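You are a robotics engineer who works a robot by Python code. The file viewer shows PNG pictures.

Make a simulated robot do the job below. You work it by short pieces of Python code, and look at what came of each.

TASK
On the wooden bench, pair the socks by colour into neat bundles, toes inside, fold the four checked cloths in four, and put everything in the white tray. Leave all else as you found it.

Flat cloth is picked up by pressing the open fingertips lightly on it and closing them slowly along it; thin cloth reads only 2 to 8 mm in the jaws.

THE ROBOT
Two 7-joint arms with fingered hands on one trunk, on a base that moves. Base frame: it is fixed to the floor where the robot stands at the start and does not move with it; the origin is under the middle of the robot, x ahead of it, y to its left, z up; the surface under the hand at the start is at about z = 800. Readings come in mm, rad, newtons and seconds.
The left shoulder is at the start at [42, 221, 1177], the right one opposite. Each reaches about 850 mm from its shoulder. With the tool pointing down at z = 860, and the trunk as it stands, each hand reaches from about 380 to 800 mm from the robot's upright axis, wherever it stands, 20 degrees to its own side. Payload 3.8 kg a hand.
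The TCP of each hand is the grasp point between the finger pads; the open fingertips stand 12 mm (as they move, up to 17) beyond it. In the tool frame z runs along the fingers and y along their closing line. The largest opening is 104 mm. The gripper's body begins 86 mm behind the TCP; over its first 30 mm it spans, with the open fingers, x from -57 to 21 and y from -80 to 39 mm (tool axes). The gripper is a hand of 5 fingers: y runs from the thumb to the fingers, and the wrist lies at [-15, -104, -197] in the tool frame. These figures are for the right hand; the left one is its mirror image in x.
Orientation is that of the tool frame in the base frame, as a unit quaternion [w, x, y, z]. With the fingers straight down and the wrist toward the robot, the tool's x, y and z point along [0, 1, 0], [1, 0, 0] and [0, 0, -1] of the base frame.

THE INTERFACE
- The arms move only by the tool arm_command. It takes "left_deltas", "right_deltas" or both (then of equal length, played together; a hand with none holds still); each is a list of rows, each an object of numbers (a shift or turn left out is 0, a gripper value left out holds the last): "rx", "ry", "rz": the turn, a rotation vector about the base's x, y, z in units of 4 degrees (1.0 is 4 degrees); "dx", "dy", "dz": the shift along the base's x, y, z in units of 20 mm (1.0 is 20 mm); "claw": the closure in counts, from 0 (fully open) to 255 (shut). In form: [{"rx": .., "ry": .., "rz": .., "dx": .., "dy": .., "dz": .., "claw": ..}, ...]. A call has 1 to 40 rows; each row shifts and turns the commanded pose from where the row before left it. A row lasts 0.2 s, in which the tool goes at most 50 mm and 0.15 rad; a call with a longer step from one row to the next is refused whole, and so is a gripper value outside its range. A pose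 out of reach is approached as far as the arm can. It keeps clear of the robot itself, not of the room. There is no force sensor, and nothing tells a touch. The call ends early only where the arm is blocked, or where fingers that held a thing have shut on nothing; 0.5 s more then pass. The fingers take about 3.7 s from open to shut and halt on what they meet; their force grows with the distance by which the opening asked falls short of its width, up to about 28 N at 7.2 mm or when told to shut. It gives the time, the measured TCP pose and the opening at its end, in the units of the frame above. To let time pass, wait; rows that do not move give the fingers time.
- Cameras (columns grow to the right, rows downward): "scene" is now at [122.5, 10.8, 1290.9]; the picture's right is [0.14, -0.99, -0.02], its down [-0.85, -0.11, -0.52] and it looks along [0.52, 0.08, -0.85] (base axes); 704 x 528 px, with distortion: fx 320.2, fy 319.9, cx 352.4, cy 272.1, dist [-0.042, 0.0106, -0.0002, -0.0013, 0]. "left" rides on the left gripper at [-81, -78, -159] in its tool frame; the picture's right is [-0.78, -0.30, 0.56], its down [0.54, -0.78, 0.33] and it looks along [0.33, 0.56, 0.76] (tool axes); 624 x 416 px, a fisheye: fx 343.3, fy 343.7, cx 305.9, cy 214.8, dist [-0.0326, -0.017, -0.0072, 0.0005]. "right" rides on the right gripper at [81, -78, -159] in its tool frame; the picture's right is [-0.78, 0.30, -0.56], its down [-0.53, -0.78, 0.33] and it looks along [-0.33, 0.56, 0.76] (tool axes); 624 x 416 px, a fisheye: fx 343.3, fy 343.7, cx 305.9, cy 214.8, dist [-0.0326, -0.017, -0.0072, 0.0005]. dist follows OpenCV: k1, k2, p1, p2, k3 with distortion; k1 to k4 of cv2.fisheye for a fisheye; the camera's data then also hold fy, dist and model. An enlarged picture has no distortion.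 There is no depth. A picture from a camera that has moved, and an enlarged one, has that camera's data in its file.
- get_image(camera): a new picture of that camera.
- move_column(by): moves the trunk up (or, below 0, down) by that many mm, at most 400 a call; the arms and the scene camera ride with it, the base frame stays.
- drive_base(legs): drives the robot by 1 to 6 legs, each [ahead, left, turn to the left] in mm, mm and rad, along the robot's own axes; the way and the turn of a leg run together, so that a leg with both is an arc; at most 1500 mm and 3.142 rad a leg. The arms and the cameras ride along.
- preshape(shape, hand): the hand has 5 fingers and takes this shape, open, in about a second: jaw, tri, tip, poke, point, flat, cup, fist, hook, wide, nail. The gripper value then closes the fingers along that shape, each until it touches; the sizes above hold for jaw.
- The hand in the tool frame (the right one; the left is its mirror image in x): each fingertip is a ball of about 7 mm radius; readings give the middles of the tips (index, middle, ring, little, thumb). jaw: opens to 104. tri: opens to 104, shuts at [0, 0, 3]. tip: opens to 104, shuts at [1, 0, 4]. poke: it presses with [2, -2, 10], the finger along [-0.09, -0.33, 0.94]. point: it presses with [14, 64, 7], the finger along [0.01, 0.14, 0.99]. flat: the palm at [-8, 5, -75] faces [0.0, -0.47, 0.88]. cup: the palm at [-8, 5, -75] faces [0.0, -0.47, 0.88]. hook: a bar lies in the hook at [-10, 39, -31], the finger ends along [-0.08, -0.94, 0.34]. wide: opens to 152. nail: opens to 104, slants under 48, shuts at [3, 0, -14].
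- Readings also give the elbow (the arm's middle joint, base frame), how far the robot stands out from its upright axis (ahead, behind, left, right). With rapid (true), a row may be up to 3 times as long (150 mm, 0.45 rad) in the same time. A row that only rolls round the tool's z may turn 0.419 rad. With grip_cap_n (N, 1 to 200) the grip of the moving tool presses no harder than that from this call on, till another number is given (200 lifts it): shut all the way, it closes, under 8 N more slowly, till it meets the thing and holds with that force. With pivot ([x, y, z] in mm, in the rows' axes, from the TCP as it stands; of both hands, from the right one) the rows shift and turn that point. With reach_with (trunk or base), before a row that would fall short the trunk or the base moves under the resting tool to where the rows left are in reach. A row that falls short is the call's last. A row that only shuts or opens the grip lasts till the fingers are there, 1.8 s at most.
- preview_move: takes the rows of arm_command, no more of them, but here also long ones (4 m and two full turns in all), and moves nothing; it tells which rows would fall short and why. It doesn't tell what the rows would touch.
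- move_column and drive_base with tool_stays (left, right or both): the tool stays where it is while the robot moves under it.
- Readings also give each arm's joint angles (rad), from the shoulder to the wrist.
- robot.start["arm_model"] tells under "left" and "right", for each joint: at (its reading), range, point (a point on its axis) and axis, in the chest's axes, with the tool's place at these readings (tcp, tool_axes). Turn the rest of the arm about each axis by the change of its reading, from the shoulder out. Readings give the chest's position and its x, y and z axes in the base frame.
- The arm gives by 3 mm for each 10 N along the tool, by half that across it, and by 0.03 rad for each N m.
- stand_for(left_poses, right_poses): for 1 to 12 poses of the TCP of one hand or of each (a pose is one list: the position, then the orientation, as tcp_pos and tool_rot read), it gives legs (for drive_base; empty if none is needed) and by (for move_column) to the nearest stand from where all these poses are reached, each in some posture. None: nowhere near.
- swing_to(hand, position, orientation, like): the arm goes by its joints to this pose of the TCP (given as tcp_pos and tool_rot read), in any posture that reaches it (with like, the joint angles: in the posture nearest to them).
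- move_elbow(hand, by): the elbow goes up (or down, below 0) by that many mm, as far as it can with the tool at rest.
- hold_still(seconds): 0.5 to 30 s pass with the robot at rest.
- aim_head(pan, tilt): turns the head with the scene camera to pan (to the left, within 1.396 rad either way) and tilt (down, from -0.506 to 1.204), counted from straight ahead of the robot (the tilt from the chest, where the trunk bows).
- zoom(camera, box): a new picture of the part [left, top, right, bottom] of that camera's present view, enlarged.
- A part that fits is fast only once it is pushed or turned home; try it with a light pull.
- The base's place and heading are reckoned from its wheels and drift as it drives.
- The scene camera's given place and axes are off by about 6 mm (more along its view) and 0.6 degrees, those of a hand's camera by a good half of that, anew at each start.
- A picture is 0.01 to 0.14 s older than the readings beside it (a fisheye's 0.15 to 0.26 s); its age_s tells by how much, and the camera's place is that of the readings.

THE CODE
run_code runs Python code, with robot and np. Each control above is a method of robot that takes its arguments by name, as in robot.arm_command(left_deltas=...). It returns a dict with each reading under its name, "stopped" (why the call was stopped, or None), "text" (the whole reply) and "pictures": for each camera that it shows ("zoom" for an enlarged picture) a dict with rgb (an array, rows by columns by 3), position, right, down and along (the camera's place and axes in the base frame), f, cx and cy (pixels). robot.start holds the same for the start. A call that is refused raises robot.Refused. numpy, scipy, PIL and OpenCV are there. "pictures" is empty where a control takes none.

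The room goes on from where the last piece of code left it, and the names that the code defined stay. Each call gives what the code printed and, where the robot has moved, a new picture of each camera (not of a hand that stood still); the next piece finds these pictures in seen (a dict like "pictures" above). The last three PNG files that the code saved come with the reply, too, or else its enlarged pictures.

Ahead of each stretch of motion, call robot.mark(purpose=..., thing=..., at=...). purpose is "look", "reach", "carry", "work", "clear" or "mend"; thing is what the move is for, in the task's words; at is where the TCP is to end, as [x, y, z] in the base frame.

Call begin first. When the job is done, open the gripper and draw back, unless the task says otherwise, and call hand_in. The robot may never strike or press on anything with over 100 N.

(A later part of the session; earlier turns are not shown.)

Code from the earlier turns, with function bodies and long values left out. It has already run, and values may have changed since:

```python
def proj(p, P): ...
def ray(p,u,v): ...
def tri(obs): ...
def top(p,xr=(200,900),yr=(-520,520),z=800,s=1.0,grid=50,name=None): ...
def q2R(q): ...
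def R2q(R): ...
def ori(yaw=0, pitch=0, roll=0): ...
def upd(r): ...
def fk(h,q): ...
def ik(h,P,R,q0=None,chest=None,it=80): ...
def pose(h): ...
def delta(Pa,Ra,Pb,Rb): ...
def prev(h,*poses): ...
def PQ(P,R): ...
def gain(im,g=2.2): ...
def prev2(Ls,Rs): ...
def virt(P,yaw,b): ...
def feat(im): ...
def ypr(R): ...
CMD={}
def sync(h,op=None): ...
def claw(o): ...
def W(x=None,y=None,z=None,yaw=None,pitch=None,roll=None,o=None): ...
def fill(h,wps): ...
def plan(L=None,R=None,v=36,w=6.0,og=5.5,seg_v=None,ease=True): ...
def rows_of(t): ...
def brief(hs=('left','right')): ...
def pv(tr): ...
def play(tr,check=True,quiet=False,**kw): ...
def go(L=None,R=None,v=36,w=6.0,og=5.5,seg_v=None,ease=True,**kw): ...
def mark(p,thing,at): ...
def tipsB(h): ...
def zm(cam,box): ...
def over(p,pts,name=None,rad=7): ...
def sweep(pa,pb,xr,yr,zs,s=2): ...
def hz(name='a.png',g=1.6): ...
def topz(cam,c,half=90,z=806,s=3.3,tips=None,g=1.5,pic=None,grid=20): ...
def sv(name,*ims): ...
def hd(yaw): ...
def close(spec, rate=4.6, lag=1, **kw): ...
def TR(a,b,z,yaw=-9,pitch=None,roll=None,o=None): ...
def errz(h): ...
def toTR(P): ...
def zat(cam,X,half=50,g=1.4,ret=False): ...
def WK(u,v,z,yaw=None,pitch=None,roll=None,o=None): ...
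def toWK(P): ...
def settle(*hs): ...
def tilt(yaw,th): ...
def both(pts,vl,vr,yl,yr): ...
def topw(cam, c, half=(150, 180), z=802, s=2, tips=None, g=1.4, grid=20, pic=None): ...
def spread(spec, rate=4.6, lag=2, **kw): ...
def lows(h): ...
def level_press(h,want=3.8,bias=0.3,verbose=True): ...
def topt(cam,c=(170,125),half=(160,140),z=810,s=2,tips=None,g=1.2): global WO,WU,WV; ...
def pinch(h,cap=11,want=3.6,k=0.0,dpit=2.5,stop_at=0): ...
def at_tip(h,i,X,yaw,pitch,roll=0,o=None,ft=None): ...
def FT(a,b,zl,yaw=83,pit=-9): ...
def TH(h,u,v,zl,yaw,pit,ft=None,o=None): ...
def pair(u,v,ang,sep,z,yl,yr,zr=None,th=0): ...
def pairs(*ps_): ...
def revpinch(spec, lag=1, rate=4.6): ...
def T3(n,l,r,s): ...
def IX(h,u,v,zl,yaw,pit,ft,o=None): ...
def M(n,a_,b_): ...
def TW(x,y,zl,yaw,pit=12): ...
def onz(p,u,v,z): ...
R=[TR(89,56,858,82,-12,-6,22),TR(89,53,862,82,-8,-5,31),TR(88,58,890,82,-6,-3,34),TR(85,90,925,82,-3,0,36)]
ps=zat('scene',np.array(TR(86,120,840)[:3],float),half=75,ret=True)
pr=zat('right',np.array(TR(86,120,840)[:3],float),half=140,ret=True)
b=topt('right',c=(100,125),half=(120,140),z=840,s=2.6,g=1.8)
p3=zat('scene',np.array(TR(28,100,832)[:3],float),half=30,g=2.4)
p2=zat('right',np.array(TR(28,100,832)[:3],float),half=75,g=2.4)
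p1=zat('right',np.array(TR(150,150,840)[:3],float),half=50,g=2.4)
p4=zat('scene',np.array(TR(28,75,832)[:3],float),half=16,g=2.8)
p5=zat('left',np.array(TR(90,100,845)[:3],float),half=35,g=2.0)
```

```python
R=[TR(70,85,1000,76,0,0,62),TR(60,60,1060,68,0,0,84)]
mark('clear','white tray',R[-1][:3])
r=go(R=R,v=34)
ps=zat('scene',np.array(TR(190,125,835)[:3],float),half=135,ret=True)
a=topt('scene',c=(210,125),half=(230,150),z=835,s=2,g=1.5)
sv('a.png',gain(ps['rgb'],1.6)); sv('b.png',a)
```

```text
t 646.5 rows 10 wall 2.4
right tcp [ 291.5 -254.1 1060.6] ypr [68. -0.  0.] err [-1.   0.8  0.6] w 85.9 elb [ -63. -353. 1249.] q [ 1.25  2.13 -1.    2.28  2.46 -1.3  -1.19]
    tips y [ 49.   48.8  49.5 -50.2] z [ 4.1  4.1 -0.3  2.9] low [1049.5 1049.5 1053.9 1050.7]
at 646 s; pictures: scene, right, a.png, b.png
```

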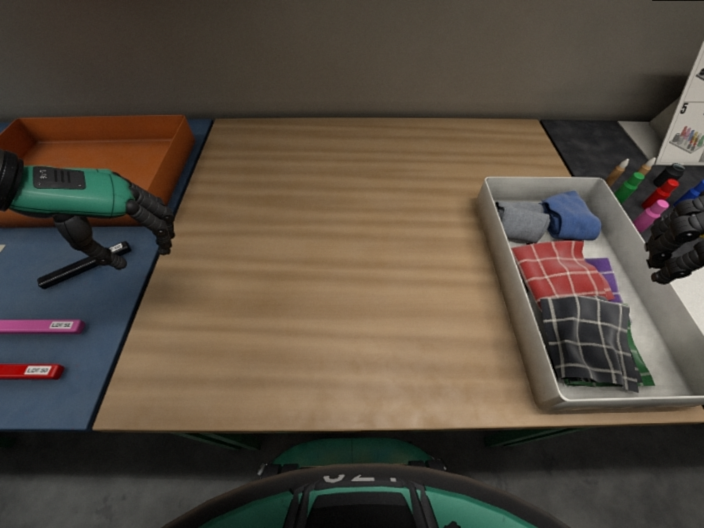

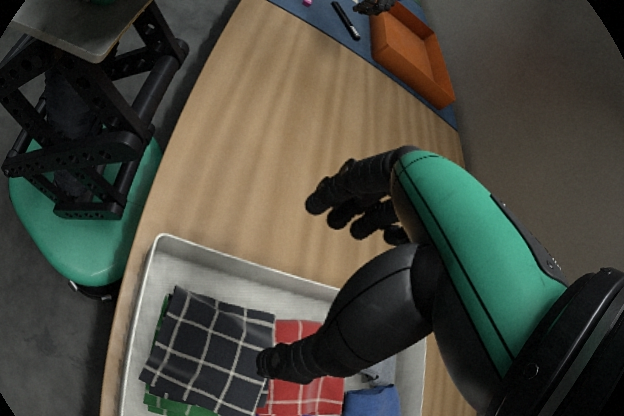

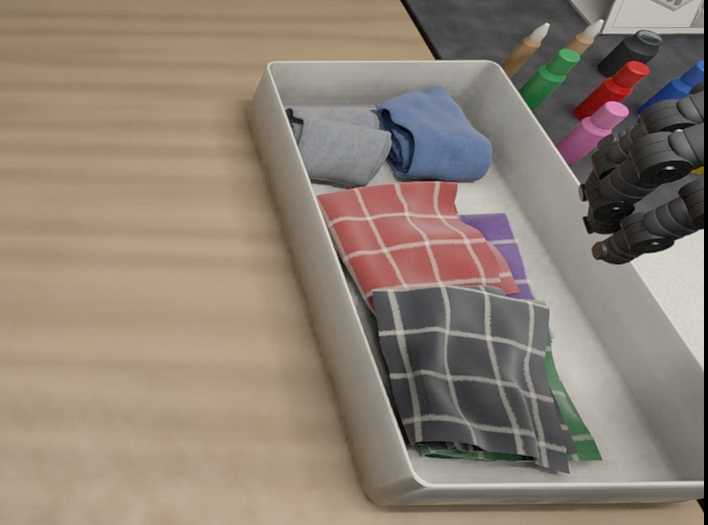

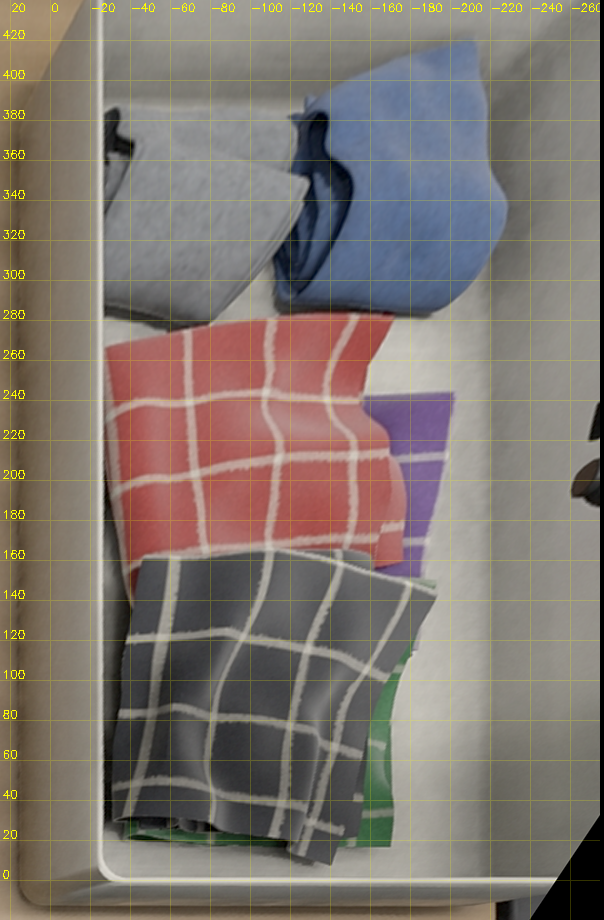

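```python
r=upd(robot.hold_still(seconds=2))
p=robot.get_image(camera='scene')['pictures']['scene']
sv('a.png',gain(robot.start['pictures']['scene']['rgb'],1.4),gain(p['rgb'],1.4))
s=zat('scene',np.array(TR(345,120,835)[:3],float),half=42,g=1.7)
sv('b.png',s)
brief(['left','right'])
```

```text
left tcp [491.5 330.1 960.5] ypr [-70.   -0.2  -0.1] err [-0.9 -0.8  0.5] w 39.7 elb [ 198.  616. 1189.] q [ 1.16  1.66 -1.13  2.19  1.95 -0.95 -0.68]
    tips y [ 27.   27.   27.  -27.6] z [ 3.9  4.2 -0.6  3.6] low [949.5 949.2 953.9 950. ]
right tcp [ 291.9 -254.4 1060.1] ypr [68. -0.  0.] err [-0.6  0.5  0.1] w 85.9 elb [ -63. -354. 1248.] q [ 1.25  2.13 -1.    2.28  2.46 -1.3  -1.19]
    tips y [ 49.   48.8  49.5 -50.2] z [ 4.1  4.1 -0.3  2.9] low [1049.  1049.  1053.4 1050.2]
at 648 s; pictures: scene, a.png, b.png
```

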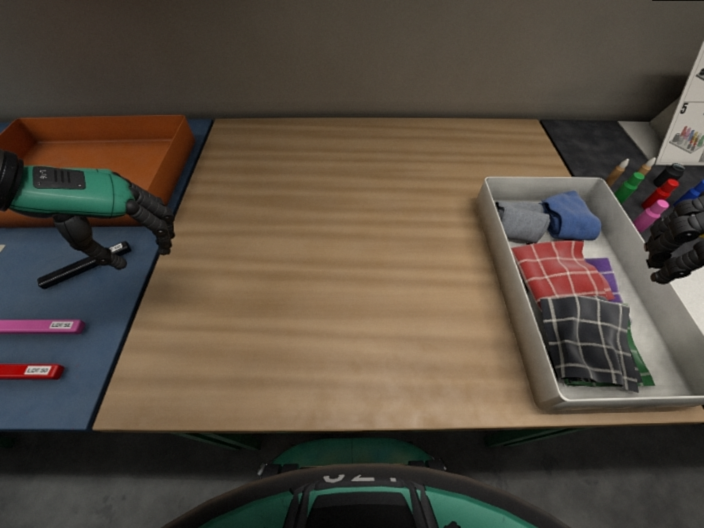

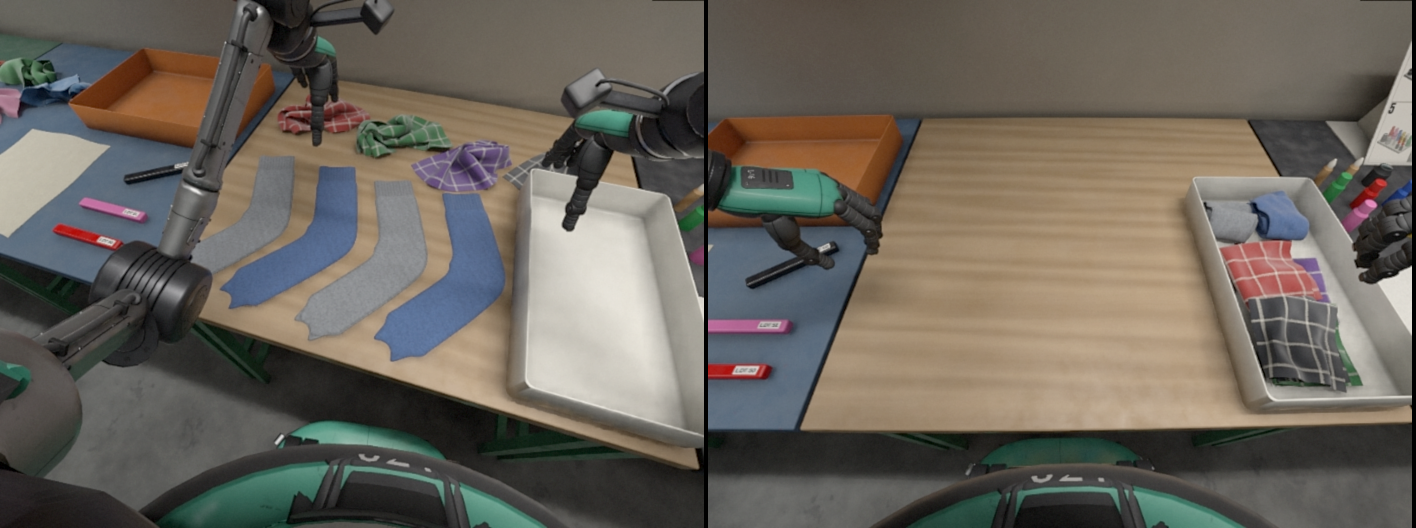

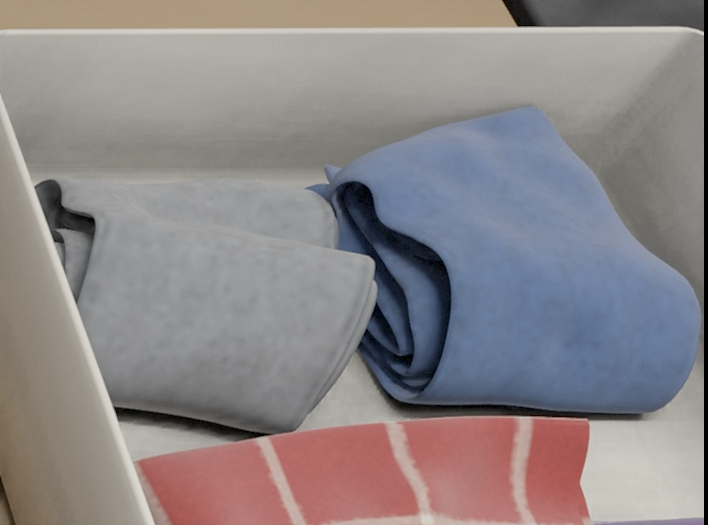

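```python
base=robot.get_image(camera='scene')['pictures']['scene']
p1=zm('scene',[522,180,586,228])
p2=zat('right',np.array(TR(365,120,830)[:3],float),half=42,ret=True)
sv('a.png',gain(p1['rgb'],1.8),gain(p2['rgb'],1.8))
```

```text
at 648 s; pictures: a.png
```

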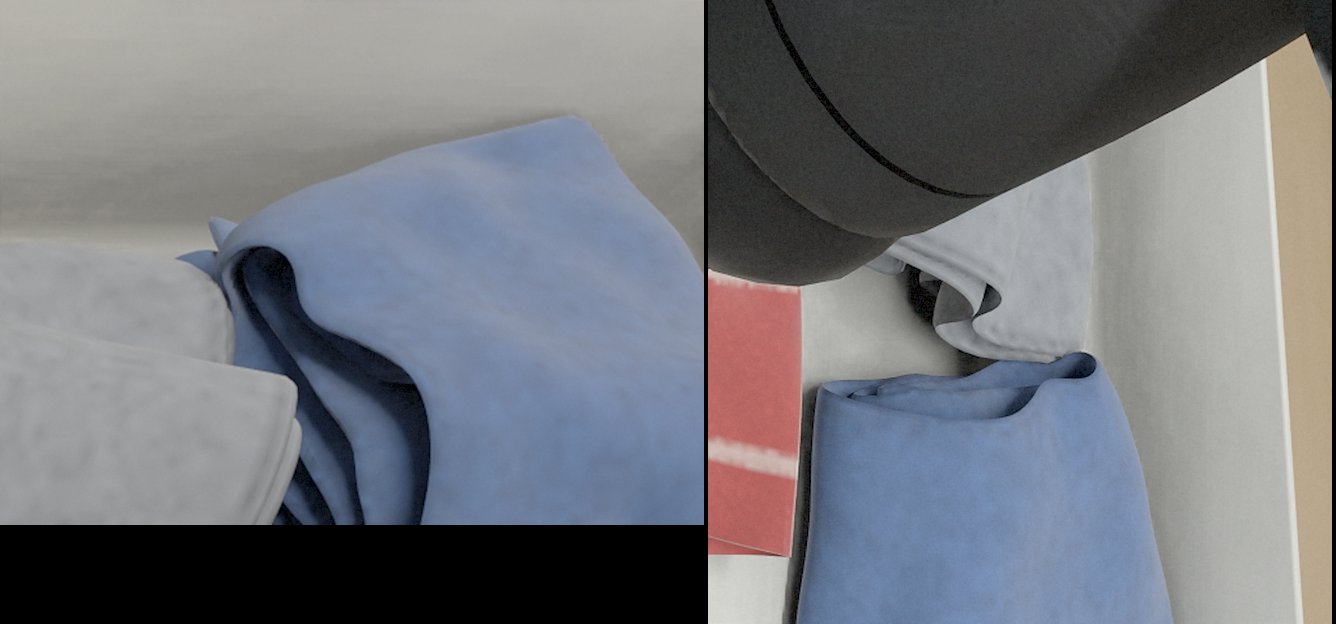

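Request:
hand_in()

```text
Handed in.
```

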